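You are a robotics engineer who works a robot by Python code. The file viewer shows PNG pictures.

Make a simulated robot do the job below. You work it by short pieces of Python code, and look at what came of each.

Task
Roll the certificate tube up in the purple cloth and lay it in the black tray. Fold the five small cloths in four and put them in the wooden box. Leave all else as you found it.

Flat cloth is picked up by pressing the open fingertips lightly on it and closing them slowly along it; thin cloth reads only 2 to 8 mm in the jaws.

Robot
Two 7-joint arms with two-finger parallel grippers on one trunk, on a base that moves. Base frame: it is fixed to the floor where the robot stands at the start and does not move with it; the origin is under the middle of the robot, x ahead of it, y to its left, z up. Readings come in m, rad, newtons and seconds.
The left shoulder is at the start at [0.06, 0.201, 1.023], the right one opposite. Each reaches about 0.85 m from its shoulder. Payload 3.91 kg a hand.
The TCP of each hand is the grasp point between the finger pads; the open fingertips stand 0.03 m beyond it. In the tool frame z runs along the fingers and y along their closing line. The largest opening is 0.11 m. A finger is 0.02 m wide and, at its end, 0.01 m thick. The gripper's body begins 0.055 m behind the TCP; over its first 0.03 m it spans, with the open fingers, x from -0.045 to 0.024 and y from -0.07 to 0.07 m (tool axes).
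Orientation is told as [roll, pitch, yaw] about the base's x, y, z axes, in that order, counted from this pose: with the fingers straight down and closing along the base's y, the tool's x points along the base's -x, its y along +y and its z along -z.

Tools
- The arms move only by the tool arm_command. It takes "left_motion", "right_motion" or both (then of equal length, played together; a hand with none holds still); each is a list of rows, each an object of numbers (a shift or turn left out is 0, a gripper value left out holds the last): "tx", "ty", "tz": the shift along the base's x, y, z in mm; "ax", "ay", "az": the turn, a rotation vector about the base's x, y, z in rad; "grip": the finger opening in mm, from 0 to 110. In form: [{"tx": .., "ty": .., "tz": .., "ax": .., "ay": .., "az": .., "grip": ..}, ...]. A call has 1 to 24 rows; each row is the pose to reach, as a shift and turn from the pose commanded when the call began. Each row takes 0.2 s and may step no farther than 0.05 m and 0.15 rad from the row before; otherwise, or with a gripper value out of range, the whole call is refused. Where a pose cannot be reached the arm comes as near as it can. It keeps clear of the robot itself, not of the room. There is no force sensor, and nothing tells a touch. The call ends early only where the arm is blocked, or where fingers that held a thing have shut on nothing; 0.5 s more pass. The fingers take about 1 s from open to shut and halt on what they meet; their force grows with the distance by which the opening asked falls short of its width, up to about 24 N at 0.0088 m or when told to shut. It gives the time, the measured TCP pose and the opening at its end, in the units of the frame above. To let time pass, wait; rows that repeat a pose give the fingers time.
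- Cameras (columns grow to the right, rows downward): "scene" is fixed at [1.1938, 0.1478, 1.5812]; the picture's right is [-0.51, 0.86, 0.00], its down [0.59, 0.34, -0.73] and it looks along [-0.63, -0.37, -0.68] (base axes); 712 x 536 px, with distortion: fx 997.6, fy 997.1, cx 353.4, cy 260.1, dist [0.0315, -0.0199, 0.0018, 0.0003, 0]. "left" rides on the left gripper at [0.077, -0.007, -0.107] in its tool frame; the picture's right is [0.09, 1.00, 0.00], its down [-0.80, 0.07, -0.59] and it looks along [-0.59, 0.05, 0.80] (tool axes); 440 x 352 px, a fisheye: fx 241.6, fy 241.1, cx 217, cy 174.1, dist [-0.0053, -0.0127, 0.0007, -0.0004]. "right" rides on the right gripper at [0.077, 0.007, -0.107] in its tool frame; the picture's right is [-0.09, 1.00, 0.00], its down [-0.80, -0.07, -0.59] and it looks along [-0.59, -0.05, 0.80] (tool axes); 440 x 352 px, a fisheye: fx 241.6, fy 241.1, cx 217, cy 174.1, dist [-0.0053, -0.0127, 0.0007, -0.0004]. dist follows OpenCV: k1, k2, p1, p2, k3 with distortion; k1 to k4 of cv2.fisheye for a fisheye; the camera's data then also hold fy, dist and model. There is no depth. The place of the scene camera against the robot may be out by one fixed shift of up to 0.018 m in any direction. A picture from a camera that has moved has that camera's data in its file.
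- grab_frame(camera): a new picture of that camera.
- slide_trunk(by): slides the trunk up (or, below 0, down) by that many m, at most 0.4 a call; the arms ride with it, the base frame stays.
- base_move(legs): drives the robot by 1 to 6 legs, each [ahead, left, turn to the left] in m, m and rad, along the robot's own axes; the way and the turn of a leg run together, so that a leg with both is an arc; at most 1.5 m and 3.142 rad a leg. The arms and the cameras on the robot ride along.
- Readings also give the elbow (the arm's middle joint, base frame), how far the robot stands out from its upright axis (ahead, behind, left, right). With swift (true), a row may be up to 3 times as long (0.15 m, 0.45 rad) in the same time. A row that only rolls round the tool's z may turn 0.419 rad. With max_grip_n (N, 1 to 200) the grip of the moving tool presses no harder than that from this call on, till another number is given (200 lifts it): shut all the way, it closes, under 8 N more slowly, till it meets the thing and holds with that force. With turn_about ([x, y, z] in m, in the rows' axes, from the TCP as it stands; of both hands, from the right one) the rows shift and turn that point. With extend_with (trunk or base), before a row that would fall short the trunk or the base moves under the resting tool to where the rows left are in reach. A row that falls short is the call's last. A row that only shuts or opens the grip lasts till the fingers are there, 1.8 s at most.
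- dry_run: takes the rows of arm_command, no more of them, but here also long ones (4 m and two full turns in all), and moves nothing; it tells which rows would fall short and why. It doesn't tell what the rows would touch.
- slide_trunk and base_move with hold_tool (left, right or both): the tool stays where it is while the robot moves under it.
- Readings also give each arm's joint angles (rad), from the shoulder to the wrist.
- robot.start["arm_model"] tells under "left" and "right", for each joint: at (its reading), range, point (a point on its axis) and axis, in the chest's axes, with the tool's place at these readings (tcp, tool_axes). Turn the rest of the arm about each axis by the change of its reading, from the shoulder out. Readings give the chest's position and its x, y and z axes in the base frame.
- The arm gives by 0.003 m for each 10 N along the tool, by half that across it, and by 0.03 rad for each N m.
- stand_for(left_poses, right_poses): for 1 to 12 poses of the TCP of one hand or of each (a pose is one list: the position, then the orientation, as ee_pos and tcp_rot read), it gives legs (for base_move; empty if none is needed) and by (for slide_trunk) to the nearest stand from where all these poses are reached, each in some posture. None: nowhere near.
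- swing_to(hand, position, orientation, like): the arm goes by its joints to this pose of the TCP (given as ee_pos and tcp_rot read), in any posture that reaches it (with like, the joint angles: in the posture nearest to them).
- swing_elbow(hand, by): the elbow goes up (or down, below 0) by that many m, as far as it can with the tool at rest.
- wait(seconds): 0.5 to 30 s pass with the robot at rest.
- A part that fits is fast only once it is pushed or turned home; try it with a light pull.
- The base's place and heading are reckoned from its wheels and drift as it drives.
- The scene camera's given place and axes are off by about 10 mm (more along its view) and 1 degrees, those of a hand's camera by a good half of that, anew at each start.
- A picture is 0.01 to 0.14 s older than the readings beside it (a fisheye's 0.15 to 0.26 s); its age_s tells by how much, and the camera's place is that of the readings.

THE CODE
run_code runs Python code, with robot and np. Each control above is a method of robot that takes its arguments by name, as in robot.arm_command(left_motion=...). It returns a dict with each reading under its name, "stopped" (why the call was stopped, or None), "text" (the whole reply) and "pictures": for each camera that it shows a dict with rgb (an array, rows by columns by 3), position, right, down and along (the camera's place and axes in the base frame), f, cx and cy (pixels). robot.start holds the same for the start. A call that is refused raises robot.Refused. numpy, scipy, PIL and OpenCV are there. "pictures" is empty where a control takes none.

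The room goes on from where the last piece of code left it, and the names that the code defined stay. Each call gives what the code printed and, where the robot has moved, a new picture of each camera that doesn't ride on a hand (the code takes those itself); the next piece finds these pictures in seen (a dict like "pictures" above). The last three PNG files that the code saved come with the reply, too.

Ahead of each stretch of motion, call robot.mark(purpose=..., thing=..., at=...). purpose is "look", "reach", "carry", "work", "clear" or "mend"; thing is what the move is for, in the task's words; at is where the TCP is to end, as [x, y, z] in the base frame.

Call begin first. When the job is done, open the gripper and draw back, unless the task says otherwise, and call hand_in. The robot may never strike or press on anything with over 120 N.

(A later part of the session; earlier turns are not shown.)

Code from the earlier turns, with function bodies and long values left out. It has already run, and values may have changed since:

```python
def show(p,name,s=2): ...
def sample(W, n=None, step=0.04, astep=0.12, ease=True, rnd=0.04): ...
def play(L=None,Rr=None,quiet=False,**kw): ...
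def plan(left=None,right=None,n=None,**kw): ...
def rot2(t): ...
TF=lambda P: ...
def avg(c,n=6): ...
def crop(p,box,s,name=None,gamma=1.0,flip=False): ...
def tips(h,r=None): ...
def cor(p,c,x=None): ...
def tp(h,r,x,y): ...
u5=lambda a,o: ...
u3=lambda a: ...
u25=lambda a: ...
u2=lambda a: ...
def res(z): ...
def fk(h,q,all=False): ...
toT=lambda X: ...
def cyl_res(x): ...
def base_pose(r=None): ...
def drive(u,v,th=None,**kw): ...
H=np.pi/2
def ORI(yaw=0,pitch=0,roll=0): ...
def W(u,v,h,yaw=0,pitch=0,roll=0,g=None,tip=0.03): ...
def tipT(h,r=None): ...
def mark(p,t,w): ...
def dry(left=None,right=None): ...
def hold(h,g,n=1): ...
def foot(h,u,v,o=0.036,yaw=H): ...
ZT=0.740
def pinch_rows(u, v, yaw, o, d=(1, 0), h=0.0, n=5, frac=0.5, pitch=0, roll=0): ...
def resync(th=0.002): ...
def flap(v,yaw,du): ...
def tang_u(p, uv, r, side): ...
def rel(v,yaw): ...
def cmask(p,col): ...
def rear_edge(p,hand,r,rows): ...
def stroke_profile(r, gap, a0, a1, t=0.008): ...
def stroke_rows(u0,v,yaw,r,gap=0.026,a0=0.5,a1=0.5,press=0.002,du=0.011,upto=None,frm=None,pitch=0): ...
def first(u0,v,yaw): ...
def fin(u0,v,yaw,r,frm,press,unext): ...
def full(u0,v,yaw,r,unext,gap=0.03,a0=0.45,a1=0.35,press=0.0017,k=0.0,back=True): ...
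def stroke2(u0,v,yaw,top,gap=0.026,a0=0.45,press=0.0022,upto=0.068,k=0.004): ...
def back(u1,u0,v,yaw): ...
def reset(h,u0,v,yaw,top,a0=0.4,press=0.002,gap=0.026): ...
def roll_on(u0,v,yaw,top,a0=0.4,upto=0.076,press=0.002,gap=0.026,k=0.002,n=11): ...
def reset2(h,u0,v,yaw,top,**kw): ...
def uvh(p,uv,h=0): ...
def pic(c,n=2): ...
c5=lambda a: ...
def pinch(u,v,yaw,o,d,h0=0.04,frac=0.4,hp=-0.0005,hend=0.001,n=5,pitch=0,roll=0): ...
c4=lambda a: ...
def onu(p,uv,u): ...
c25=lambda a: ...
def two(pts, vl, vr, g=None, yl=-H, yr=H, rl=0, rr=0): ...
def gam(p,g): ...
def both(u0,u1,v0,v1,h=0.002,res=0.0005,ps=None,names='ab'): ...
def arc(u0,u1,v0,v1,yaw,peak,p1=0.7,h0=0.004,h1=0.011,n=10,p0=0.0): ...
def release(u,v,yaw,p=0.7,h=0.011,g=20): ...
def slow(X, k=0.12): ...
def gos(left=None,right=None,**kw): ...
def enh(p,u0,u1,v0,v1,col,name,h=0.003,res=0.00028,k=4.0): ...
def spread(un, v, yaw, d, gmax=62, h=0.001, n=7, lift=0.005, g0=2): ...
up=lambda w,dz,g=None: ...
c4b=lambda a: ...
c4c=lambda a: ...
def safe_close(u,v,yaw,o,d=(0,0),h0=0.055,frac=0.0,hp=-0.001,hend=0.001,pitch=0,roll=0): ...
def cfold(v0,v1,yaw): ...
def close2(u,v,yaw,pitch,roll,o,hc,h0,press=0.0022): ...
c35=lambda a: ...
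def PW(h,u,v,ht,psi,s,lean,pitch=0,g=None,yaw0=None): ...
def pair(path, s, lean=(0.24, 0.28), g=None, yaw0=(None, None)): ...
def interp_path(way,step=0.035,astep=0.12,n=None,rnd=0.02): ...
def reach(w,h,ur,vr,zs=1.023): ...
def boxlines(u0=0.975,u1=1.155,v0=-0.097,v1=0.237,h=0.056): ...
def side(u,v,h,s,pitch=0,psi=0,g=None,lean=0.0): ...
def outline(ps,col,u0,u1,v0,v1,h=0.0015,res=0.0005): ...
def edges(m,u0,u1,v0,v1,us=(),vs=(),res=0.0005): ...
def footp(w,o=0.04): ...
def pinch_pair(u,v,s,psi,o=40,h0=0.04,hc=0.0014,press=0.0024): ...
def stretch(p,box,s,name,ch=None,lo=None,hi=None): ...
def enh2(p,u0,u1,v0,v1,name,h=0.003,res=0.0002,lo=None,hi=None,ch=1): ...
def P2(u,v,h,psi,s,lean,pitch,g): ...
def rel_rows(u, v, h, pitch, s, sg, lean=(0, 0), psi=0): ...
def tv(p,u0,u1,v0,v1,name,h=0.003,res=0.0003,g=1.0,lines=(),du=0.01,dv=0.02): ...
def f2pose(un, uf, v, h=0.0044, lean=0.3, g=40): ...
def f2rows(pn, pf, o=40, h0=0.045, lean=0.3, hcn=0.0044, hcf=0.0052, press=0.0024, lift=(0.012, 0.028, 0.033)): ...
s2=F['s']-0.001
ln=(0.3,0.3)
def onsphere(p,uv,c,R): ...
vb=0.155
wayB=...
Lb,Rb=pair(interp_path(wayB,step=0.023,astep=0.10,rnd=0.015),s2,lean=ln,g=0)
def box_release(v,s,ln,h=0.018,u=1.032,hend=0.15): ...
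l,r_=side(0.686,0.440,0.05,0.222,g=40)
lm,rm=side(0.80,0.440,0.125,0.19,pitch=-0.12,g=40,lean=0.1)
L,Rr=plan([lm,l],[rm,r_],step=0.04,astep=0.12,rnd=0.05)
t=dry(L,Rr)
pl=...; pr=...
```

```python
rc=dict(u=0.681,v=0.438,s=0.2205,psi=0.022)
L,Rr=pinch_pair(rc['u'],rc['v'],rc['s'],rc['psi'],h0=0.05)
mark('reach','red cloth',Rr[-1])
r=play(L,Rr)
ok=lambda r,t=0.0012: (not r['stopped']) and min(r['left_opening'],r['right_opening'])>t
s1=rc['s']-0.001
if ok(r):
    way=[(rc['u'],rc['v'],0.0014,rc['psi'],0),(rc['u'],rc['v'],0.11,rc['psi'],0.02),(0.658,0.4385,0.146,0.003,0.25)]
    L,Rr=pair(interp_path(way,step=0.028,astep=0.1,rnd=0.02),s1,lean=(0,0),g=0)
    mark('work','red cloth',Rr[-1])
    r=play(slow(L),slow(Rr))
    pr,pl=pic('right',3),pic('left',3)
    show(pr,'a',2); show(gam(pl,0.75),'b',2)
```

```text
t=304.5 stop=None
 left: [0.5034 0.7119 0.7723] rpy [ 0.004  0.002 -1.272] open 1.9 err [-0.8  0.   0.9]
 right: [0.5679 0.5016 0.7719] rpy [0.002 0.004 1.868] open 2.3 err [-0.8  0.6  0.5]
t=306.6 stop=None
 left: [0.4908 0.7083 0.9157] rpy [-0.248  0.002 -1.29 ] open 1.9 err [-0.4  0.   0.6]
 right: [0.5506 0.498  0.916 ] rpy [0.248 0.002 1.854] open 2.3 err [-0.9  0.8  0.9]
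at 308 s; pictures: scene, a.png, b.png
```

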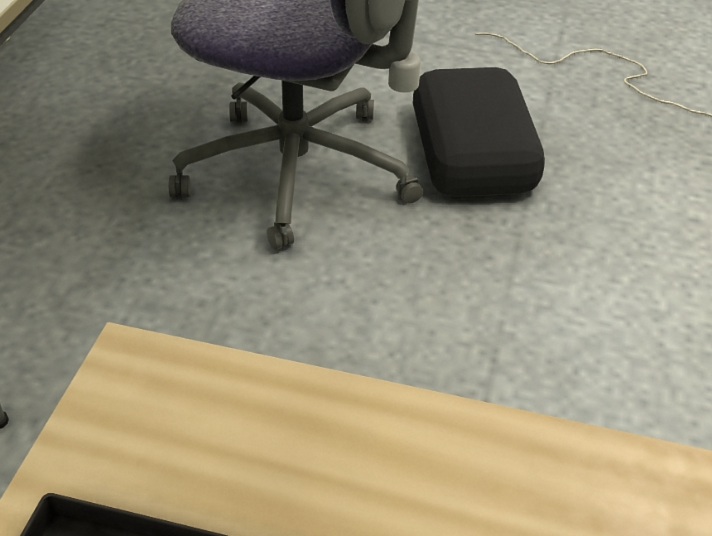

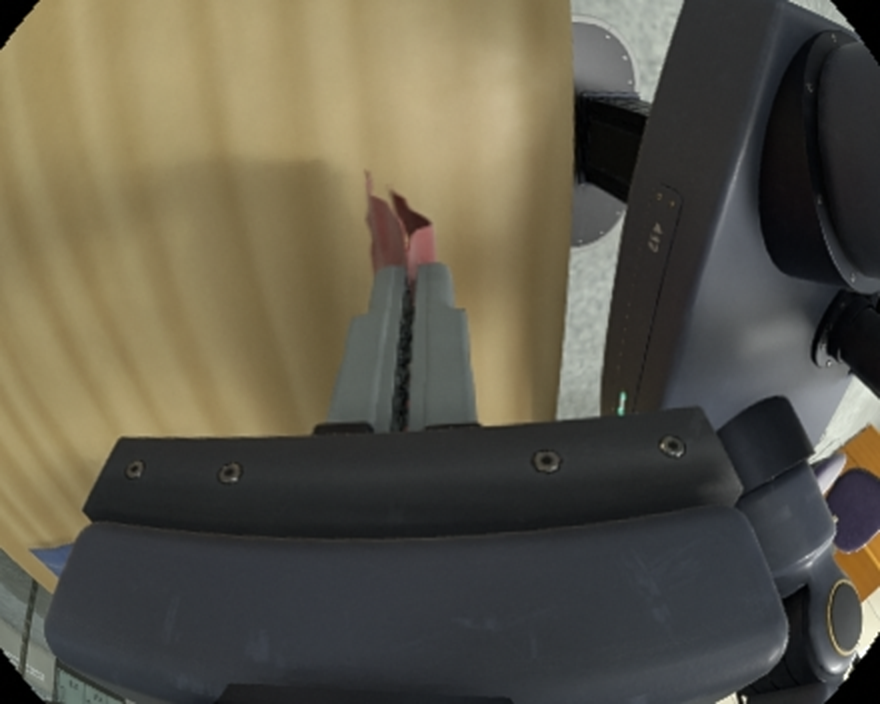

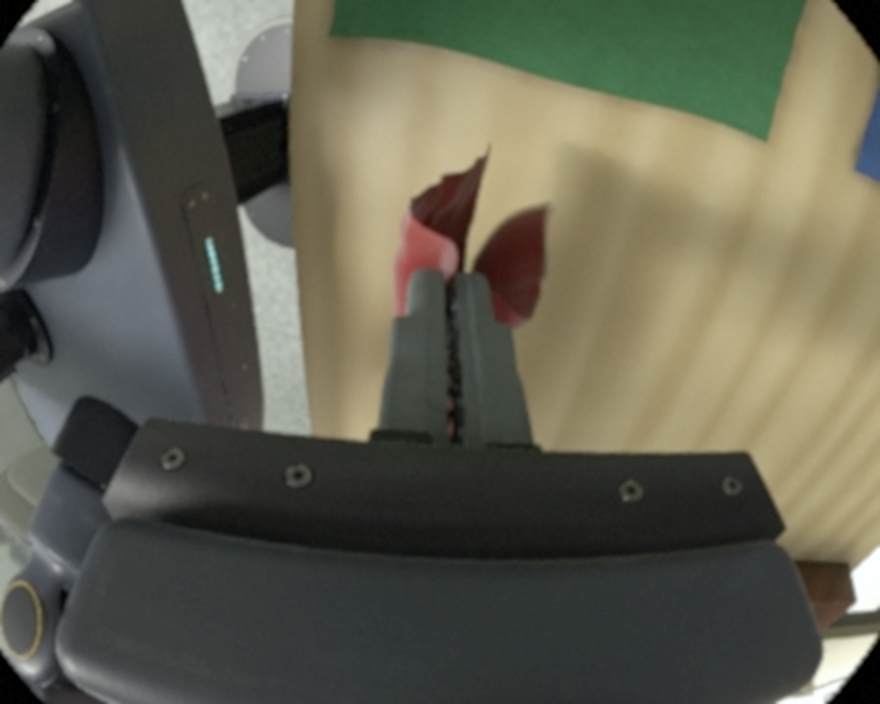

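```python
pr,pl=pic('right',8),pic('left',8)
crop(pl,(185,65,295,175),8,'a',0.6); crop(pr,(165,75,245,155),10,'b',0.7)
tl=TF(tipT('left')+[0,0,ZT]); tr=TF(tipT('right')+[0,0,ZT])
print(tipT('left'),tipT('right'))
print('L',onsphere(pl,u2((490,145)),tl,0.112),onsphere(pl,u2((550,205)),tl,0.115))
print('R',onsphere(pr,u2((367,170)),tr,0.116),onsphere(pr,u2((390,190)),tr,0.11))
```

```text
[0.6573308  0.54842601 0.1466179 ] [0.65777844 0.32965543 0.1469179 ]
L [0.651 0.578 0.039] [0.686 0.552 0.035]
R [0.658 0.316 0.032] [0.648 0.327 0.037]
at 308 s; pictures: a.png, b.png
```

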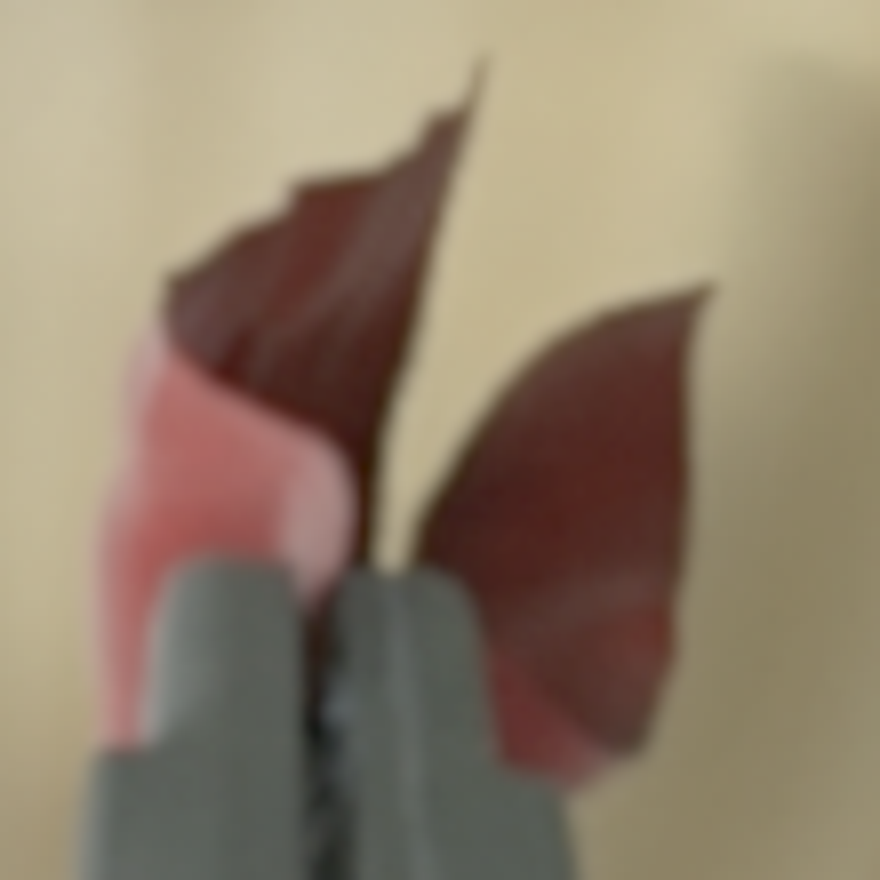

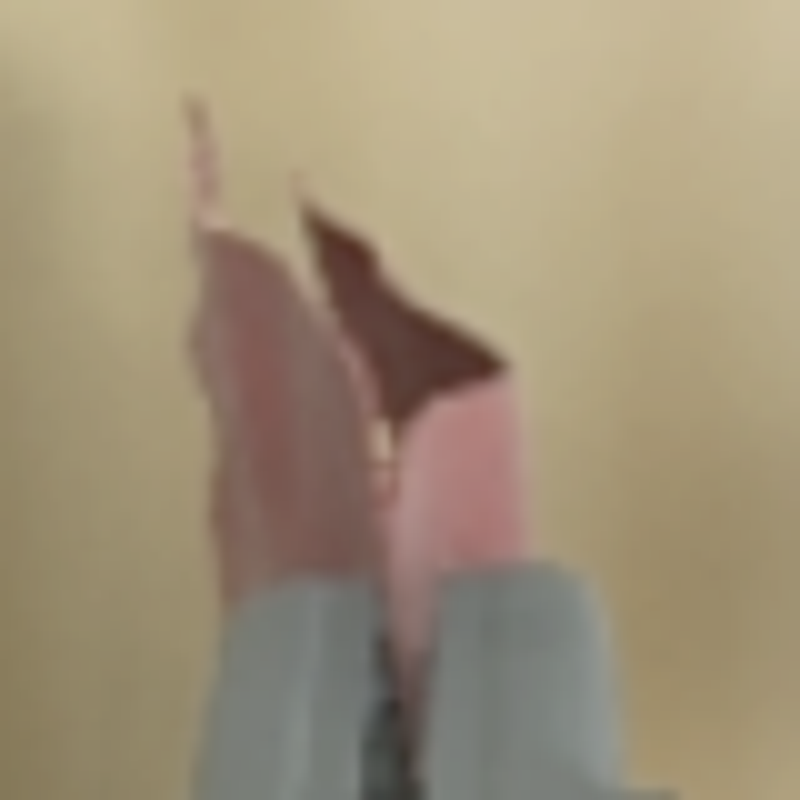

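```python
mark('carry','red cloth',TF([0.66,0.04,ZT+0.175]))
r=drive(0.33,0.152)
def sweep(s1,vc=0.150,uend=0.862):
    c0=(tipT('left')+tipT('right'))/2; d=uend-0.862
    wayB=[(c0[0],c0[1],c0[2],0,0.25),(0.670+d,vc,0.125,0,0.25),(0.722+d,vc,0.109,0,0.28),(0.785+d,vc,0.089,0,0.34),(0.824+d,vc,0.052,0,0.42),(uend,vc,0.012,0,0.47)]
    return pair(interp_path(wayB,step=0.022,rnd=0.012),s1,lean=(0,0),g=0)
Lb,Rb=sweep(s1)
t=dry(Lb,Rb); print(len(Lb),t[:200])
if ok(r) and 'every row' in t:
    mark('work','red cloth',Rb[-1])
    r=play(slow(Lb),slow(Rb))
    pr,pl=pic('right',8),pic('left',8)
    crop(pl,(100,75,240,222),6,'a',0.65); crop(pr,(195,75,340,215),6,'b',0.7)
    B=(0.70,0.93,-0.02,0.32)
    for m in outline((pr,pl),'red',*B,h=0.003): print(edges(m,*B,vs=(0.035,0.06,0.09,0.12,0.15,0.18,0.21,0.24,0.27)))
```

```text
base [0.3292 0.1474 0.    ] 0.2738 [0.2732, 0.2278, 0.275] None
13 every row is in reach
t=313.3 stop=None
 left: [0.7724 0.4881 0.7786] rpy [-0.466 -0.003 -1.293] open 1.9 err [ 0.2  0.3 -0.1]
 right: [0.8321 0.2765 0.7786] rpy [0.466 0.    1.847] open 2.3 err [ 0.3 -0.  -0.1]
{'v0.035': (0.7572, 0.8548), 'v0.060': (0.7592, 0.8398), 'v0.090': (0.7608, 0.8372), 'v0.120': (0.7588, 0.8312), 'v0.150': (0.7583, 0.7818)}
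{'v0.150': (0.7583, 0.7862), 'v0.180': (0.7592, 0.8302), 'v0.210': (0.7652, 0.8338), 'v0.240': (0.7723, 0.8372), 'v0.270': (0.7778, 0.8592)}
at 313 s; pictures: scene, a.png, b.png
```

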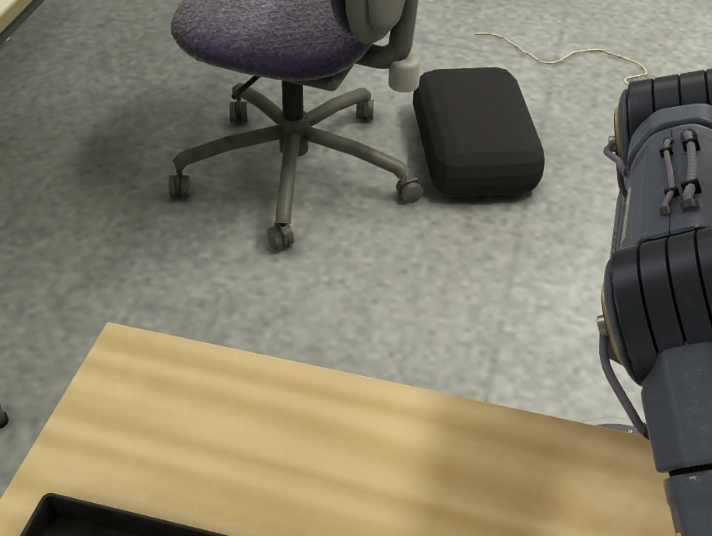

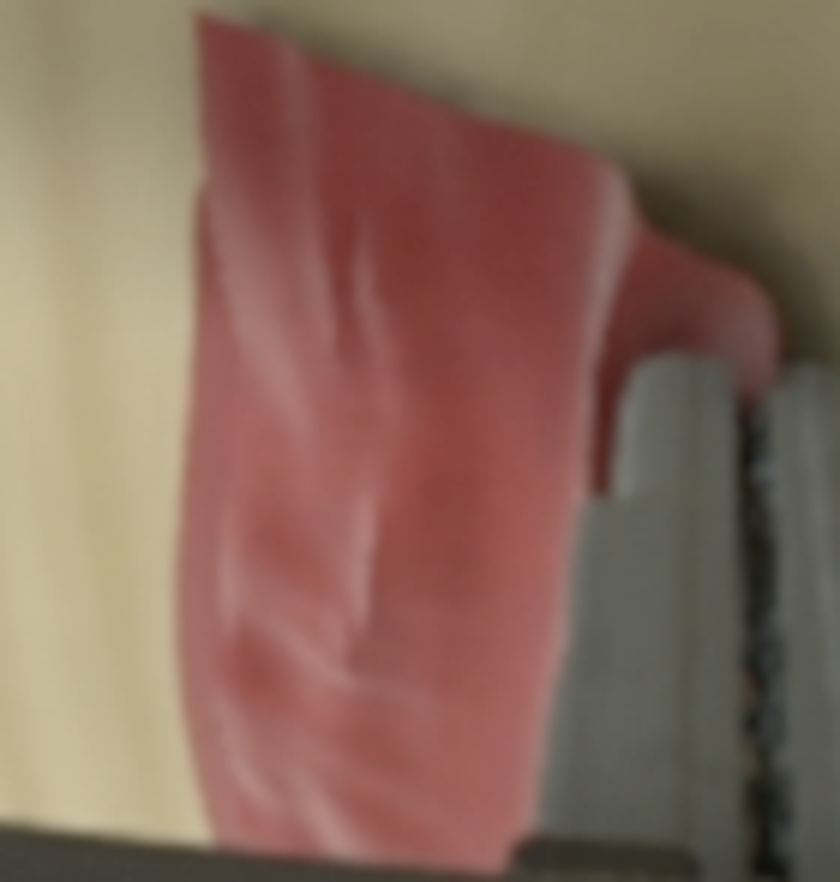

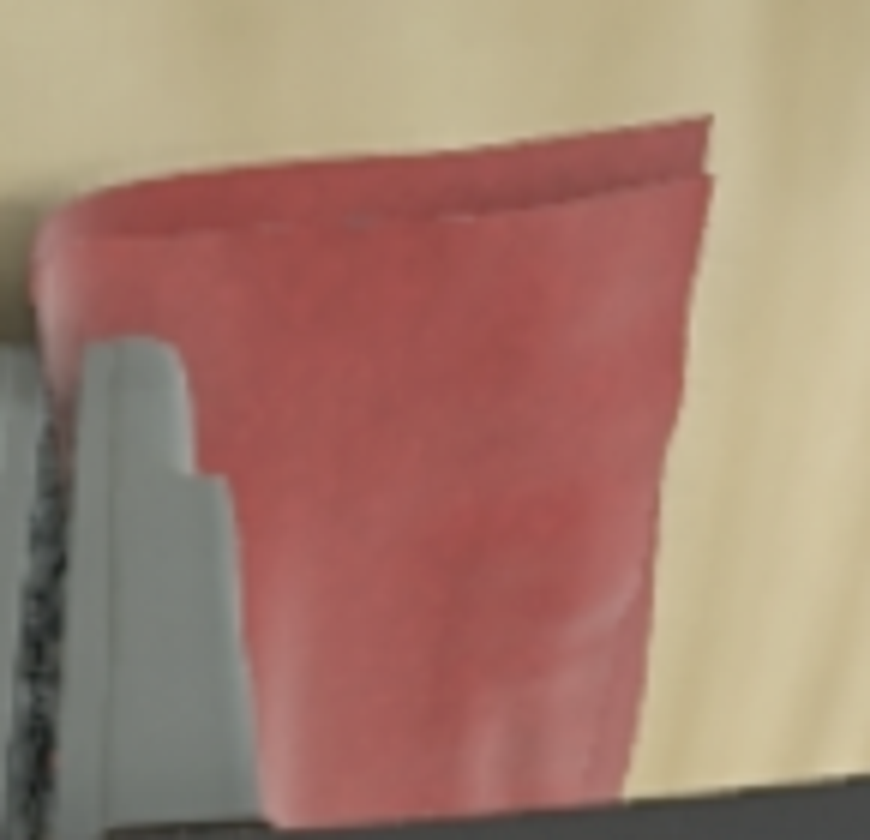

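```python
show(gam(pl,0.65),'c',2)
tv(pr,0.73,0.91,0.0,0.31,'a',g=0.7); tv(pl,0.73,0.91,0.0,0.31,'b',g=0.6)
```

```text
at 313 s; pictures: c.png, a.png, b.png
```

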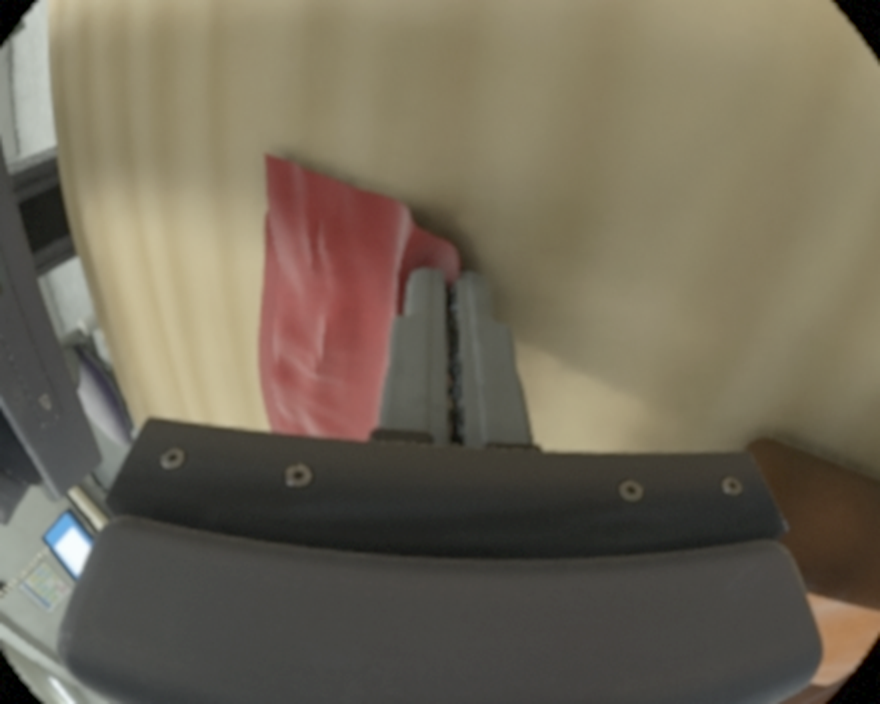

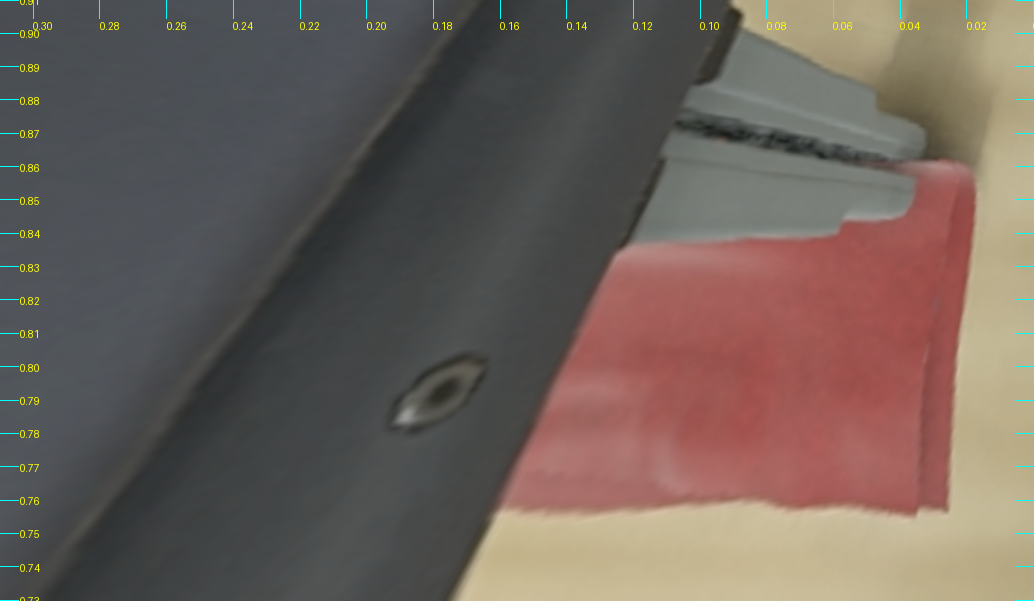

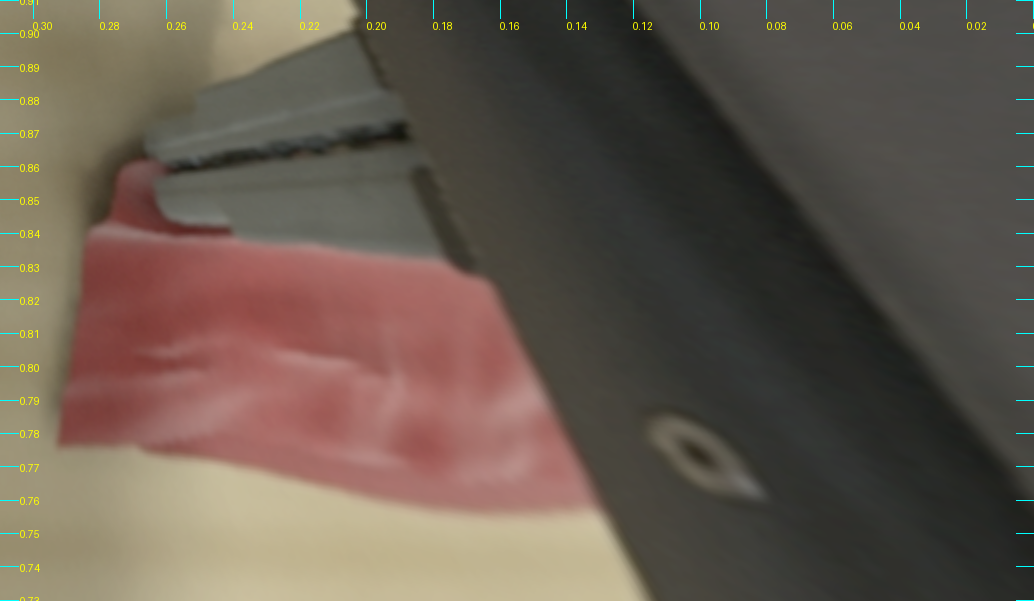

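```python
vc=0.150
def to_fold2(s1,vc,uend=0.862):
    d=uend-0.862
    L0,R0_=rel_rows(uend,vc,0.012,0.47,s1,+1)
    st=(L0[-1],R0_[-1])
    ws=[P2(0.875+d,vc,0.055,-0.1,0.215,0.03,0.38,22),P2(0.845+d,vc,0.065,-0.6,0.18,0.13,0.22,30),P2(0.825+d,vc,0.06,-1.1,0.145,0.22,0.09,36),P2(0.817+d,vc,0.045,-H,0.118,0.3,0,40)]
    Ws=[[st[i]]+[w[i] for w in ws] for i in (0,1)]
    kw=dict(step=0.04,astep=0.135,rnd=0.02); n=max(len(sample(X,**kw)) for X in Ws)
    L,Rr=[sample(X,n=n,**kw) for X in Ws]
    return L0+slow(L),R0_+slow(Rr)
L,Rr=to_fold2(s1,vc)
t=dry(L,Rr); print(len(L),t[:200])
if 'every row' in t:
    mark('clear','red cloth',Rr[3]); r=play(L[:4],Rr[:4],quiet=True)
    mark('reach','red cloth',Rr[-1]); r=play(L[4:],Rr[4:])
    pr,pl=pic('right',10),pic('left',10)
    show(gam(pr,0.8),'c',2)
    tv(pr,0.73,0.91,0.0,0.31,'a',g=0.7); tv(pl,0.73,0.91,0.0,0.31,'b',h=0.005,g=0.6)
```

```text
19 every row is in reach
t=318.2 stop=None
 left: [0.8108 0.3851 0.8128] rpy [ 0.    -0.3   -2.864] open 41.0 err [-0.1  0.5 -0.9]
 right: [0.6803 0.3477 0.8136] rpy [-0.004 -0.298  0.276] open 39.1 err [ 0.  -0.1 -0.1]
at 318 s; pictures: scene, c.png, a.png, b.png
```

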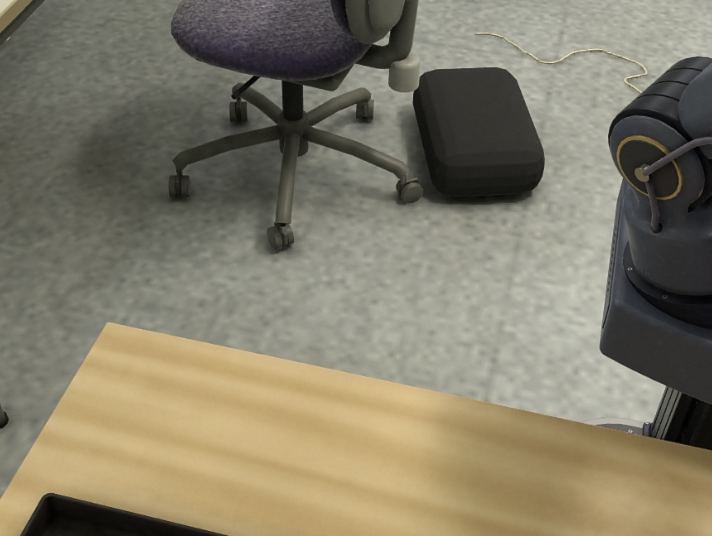

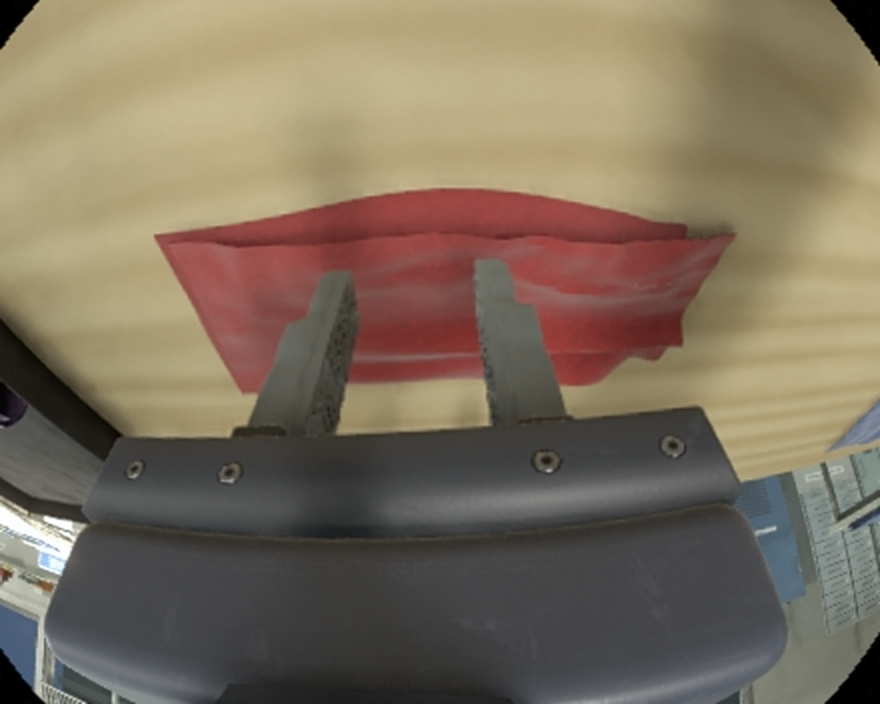

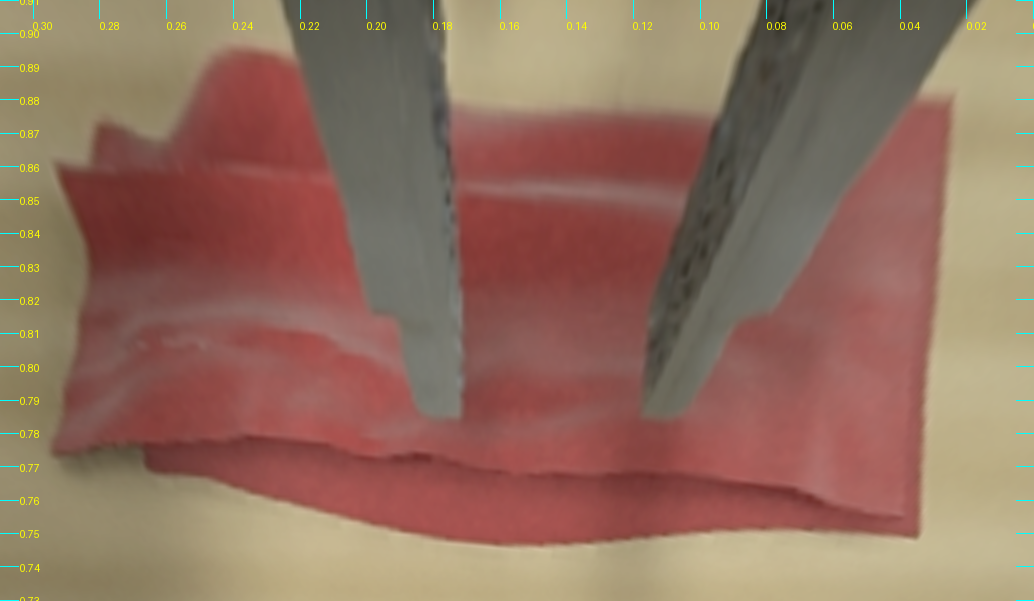

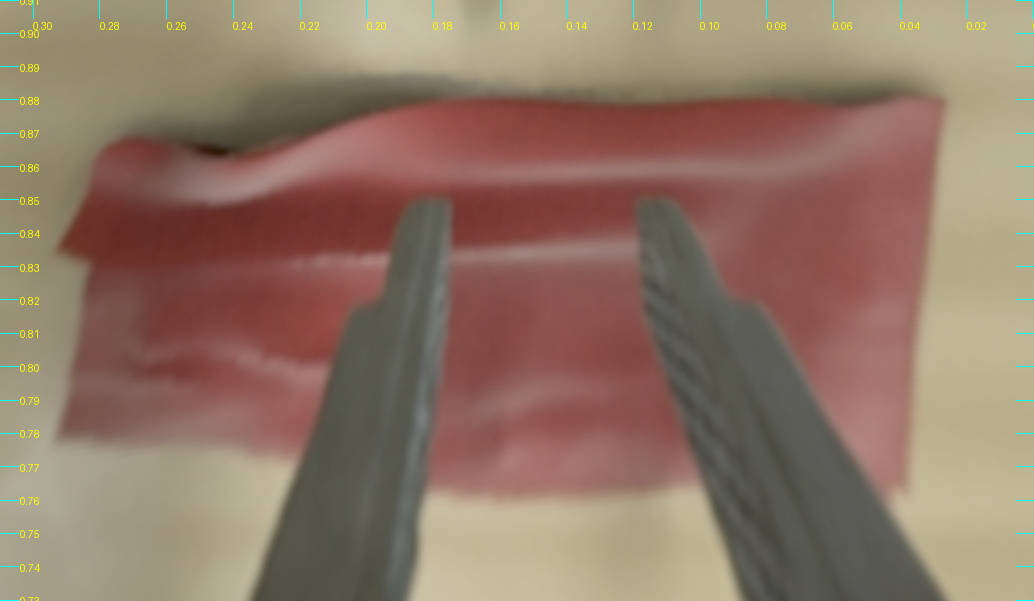

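```python
L,Rr,F=f2rows((0.7555,0.163),(0.8745,0.152))
print(F,len(L))
t=dry(L,Rr); print(t[:200])
if 'every row' in t:
    mark('reach','red cloth',Rr[-4])
    r=play(L,Rr)
    pr,pl=pic('right',6),pic('left',6)
    show(gam(pr,0.8),'a',2); show(gam(pl,0.7),'b',2)
```

```text
{'u': np.float64(0.815), 'v': np.float64(0.1575), 'psi': np.float64(-1.6629713643513584), 's': np.float64(0.10040059216890651), 'lean': 0.3} 14
every row is in reach
t=327.7 stop=None
 left: [0.7992 0.3835 0.8019] rpy [-2.000e-03 -2.980e-01 -2.953e+00] open 1.9 err [-0.5 -0.1  0.2]
 right: [0.6832 0.3628 0.8016] rpy [-0.005 -0.304  0.189] open 4.2 err [-0.3  0.6 -0.1]
at 328 s; pictures: scene, a.png, b.png
```

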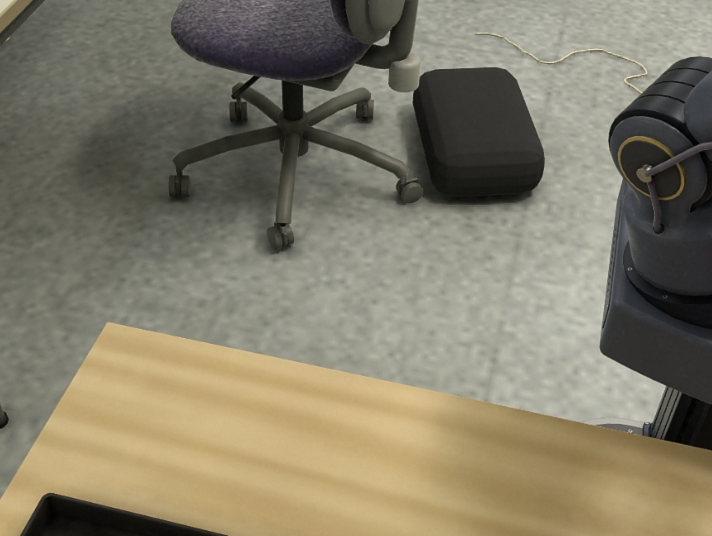

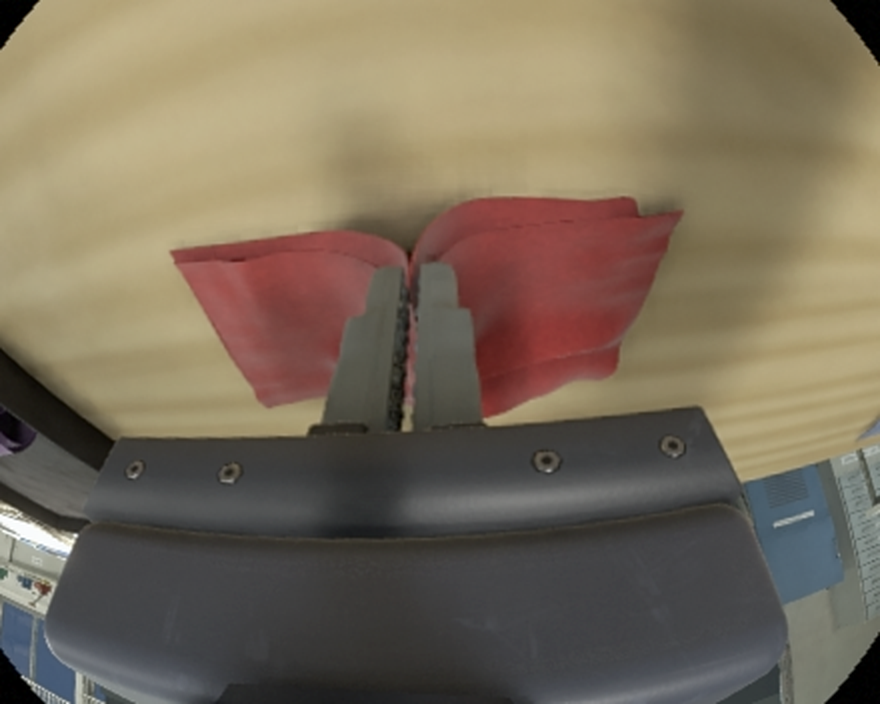

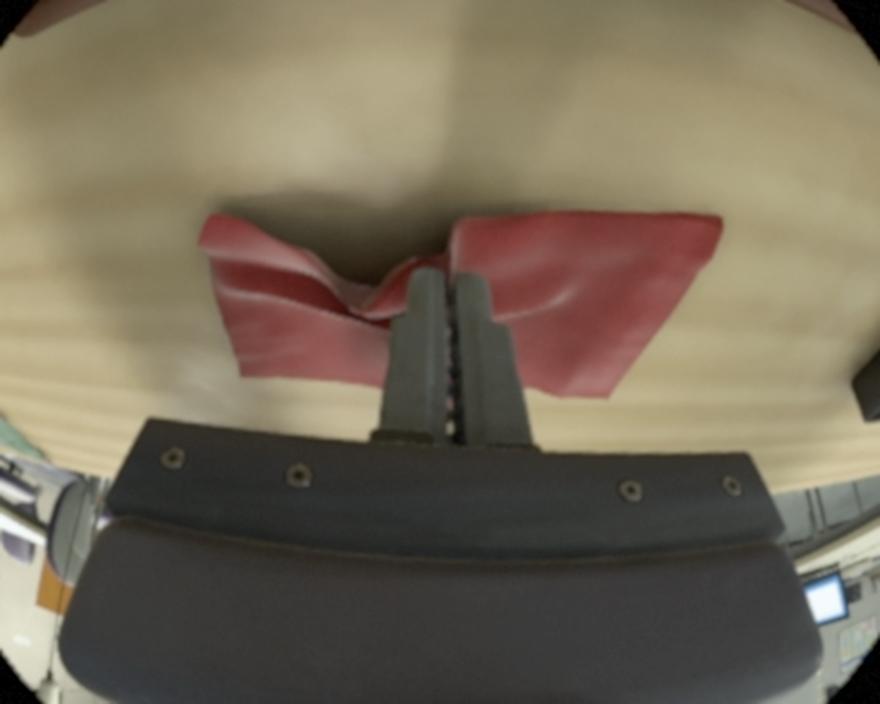

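```python
s2=F['s']; ln=(0.3,0.3)
def lift2(F,s2,vb):
    way=[(F['u'],F['v'],0.033,F['psi'],0),(F['u'],F['v'],0.125,F['psi'],0),(0.83,F['v']*0.7+vb*0.3,0.165,-1.2,0),(0.90,vb,0.19,0,-0.35)]
    return pair(interp_path(way,step=0.035,astep=0.125,rnd=0.025),s2,lean=ln,g=0)
L,Rr=lift2(F,s2,0.155)
t=dry(L,Rr); print(len(L),t[:200])
if 'every row' in t:
    mark('work','red cloth',Rr[-1])
    r=play(slow(L),slow(Rr))
    pr,pl=pic('right',6),pic('left',6)
    crop(pr,(170,30,320,215),5,'a',0.7); crop(pl,(130,30,290,200),5,'b',0.6)
```

```text
18 every row is in reach
t=331.8 stop=None
 left: [0.7982 0.4482 0.9565] rpy [ 0.368 -0.279 -1.407] open 1.9 err [-0.4  0.5 -0.4]
 right: [0.8305 0.3342 0.957 ] rpy [-0.365 -0.279  1.95 ] open 3.8 err [-0.2  0.1  0.1]
at 333 s; pictures: scene, a.png, b.png
```

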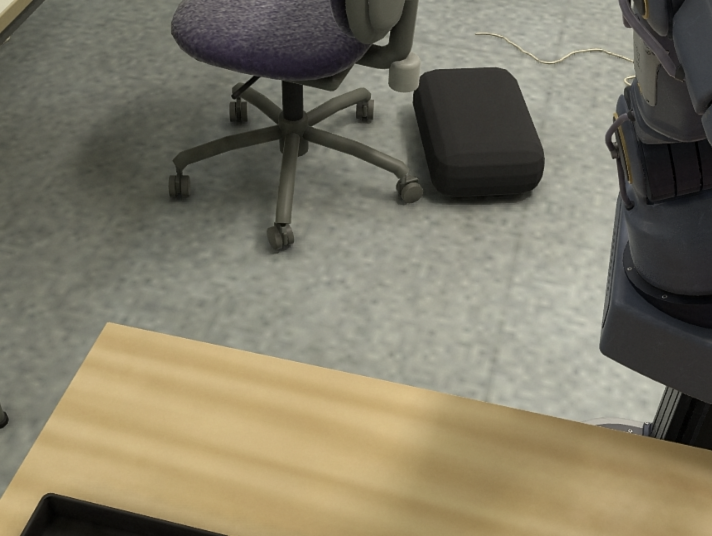

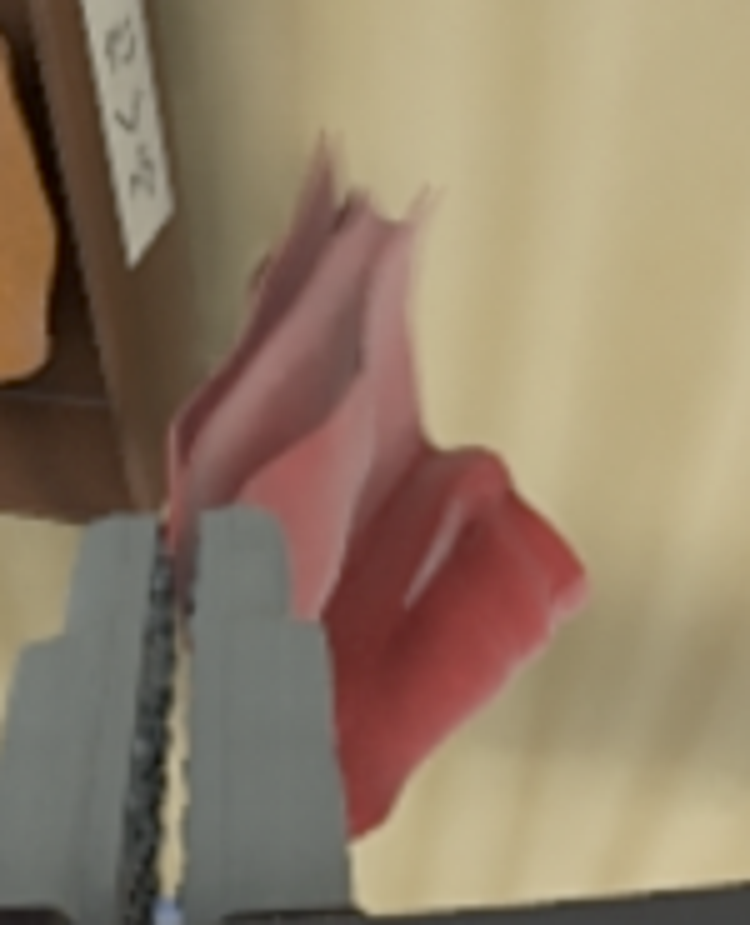

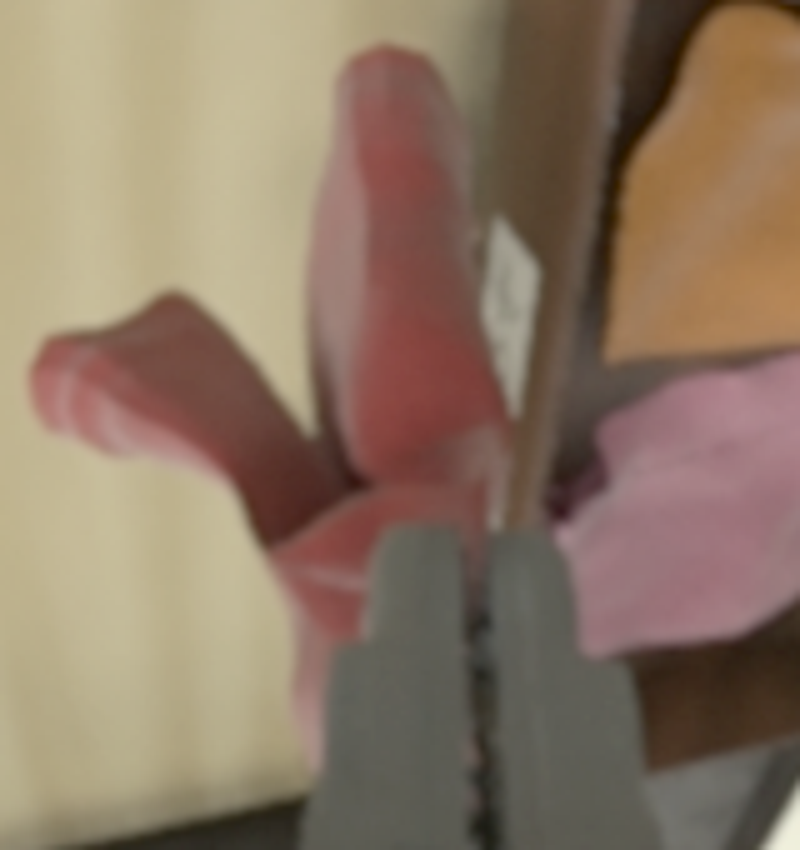

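```python
wayA=[(0.90,0.155,0.19,0,-0.35),(1.05,0.172,0.192,0,-0.75),(1.21,0.19,0.186,0,-1.14)]
La,Ra=pair(interp_path(wayA,step=0.04,astep=0.125),s2,lean=ln,g=0)
t=dry(La,Ra); print(t[:200])
if 'every row' in t:
    mark('carry','red cloth',Ra[-1])
    r=play(slow(La),slow(Ra))
    pr,pl=pic('right',6),pic('left',6)
    crop(pr,(190,50,380,225),5,'a',0.6); crop(pl,(50,30,280,215),4.5,'b',0.55)
```

```text
every row is in reach
t=335.6 stop=None
 left: [1.0717 0.5605 0.9382] rpy [ 1.155 -0.127 -1.567] open 1.9 err [-0.1 -0.7  0.2]
 right: [1.1034 0.448  0.9385] rpy [-1.157 -0.124  2.121] open 3.8 err [-0.5  0.5  0.5]
at 337 s; pictures: scene, a.png, b.png
```

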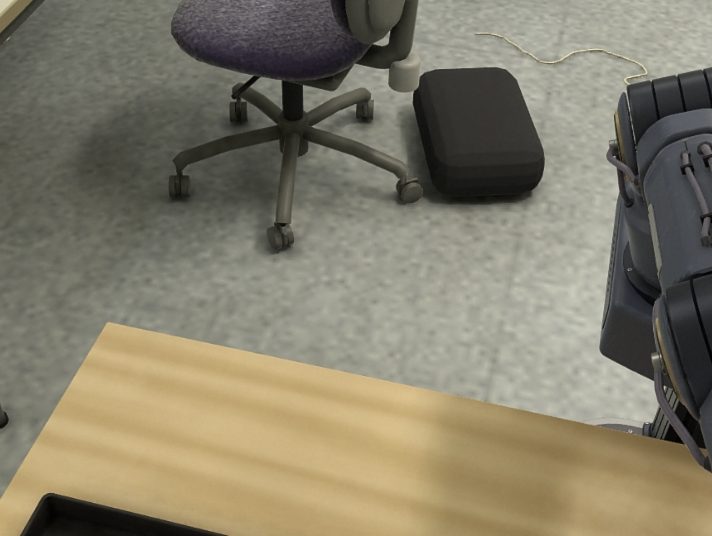

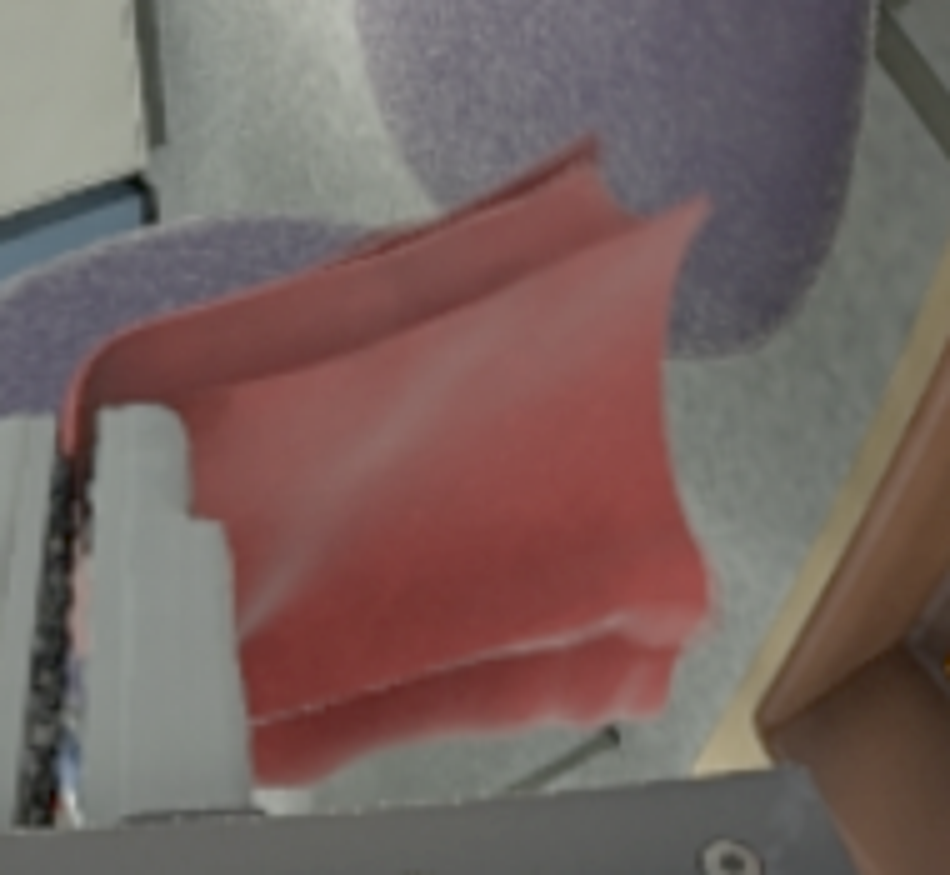

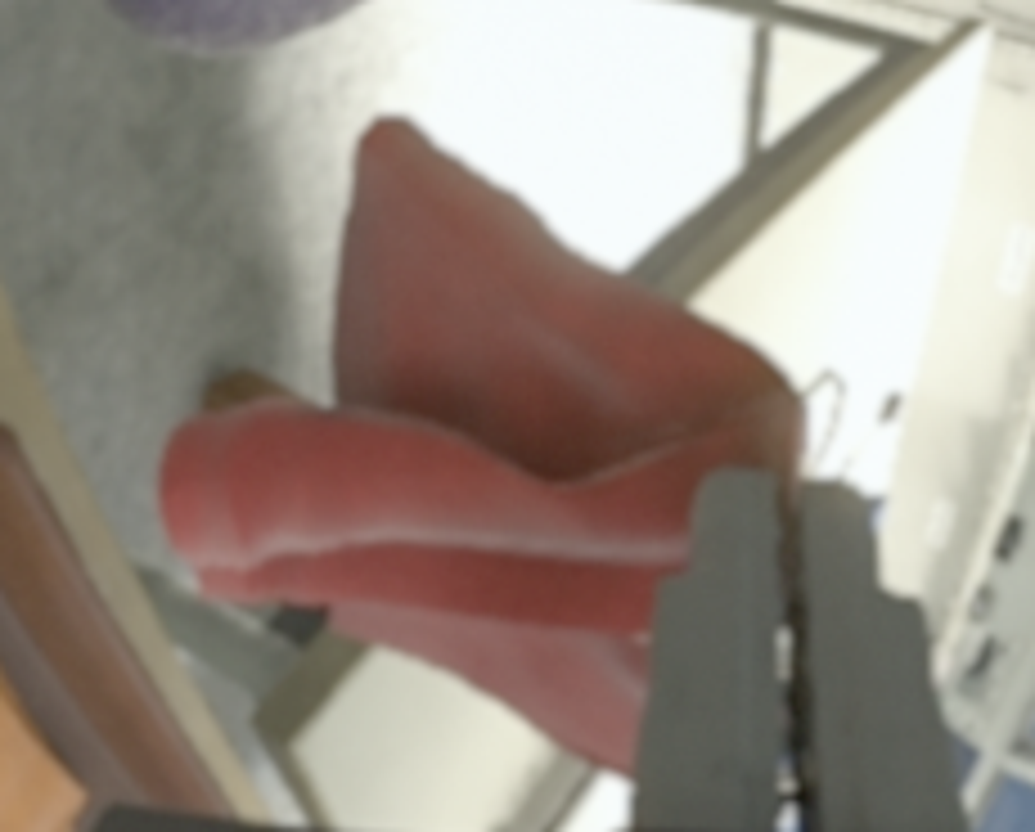

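```python
vb=0.157
wayB=[(1.21,0.19,0.186,0,-1.14),(1.217,0.19,0.137,0,-1.14),(1.15,0.164,0.105,0,-0.9),(1.08,vb,0.074,0,-0.58),(1.029,vb,0.034,0,-0.38)]
Lb,Rb=pair(interp_path(wayB,step=0.023,astep=0.10,rnd=0.015),s2,lean=ln,g=0)
t=dry(Lb,Rb); print(len(Lb),t[:200])
if 'every row' in t:
    mark('carry','red cloth',Rb[-1])
    r=play(slow(Lb),slow(Rb))
    pr,pl=pic('right',4),pic('left',4)
    show(gam(pr,0.7),'a',2.5); show(gam(pl,0.6),'b',2.5)
```

```text
13 every row is in reach
t=340.5 stop=None
 left: [0.9211 0.4848 0.8004] rpy [ 0.398 -0.281 -1.41 ] open 1.9 err [-0.3  0.3 -0.2]
 right: [0.9535 0.3711 0.8005] rpy [-0.398 -0.278  1.96 ] open 3.8 err [-0.   0.3 -0.1]
at 341 s; pictures: scene, a.png, b.png
```

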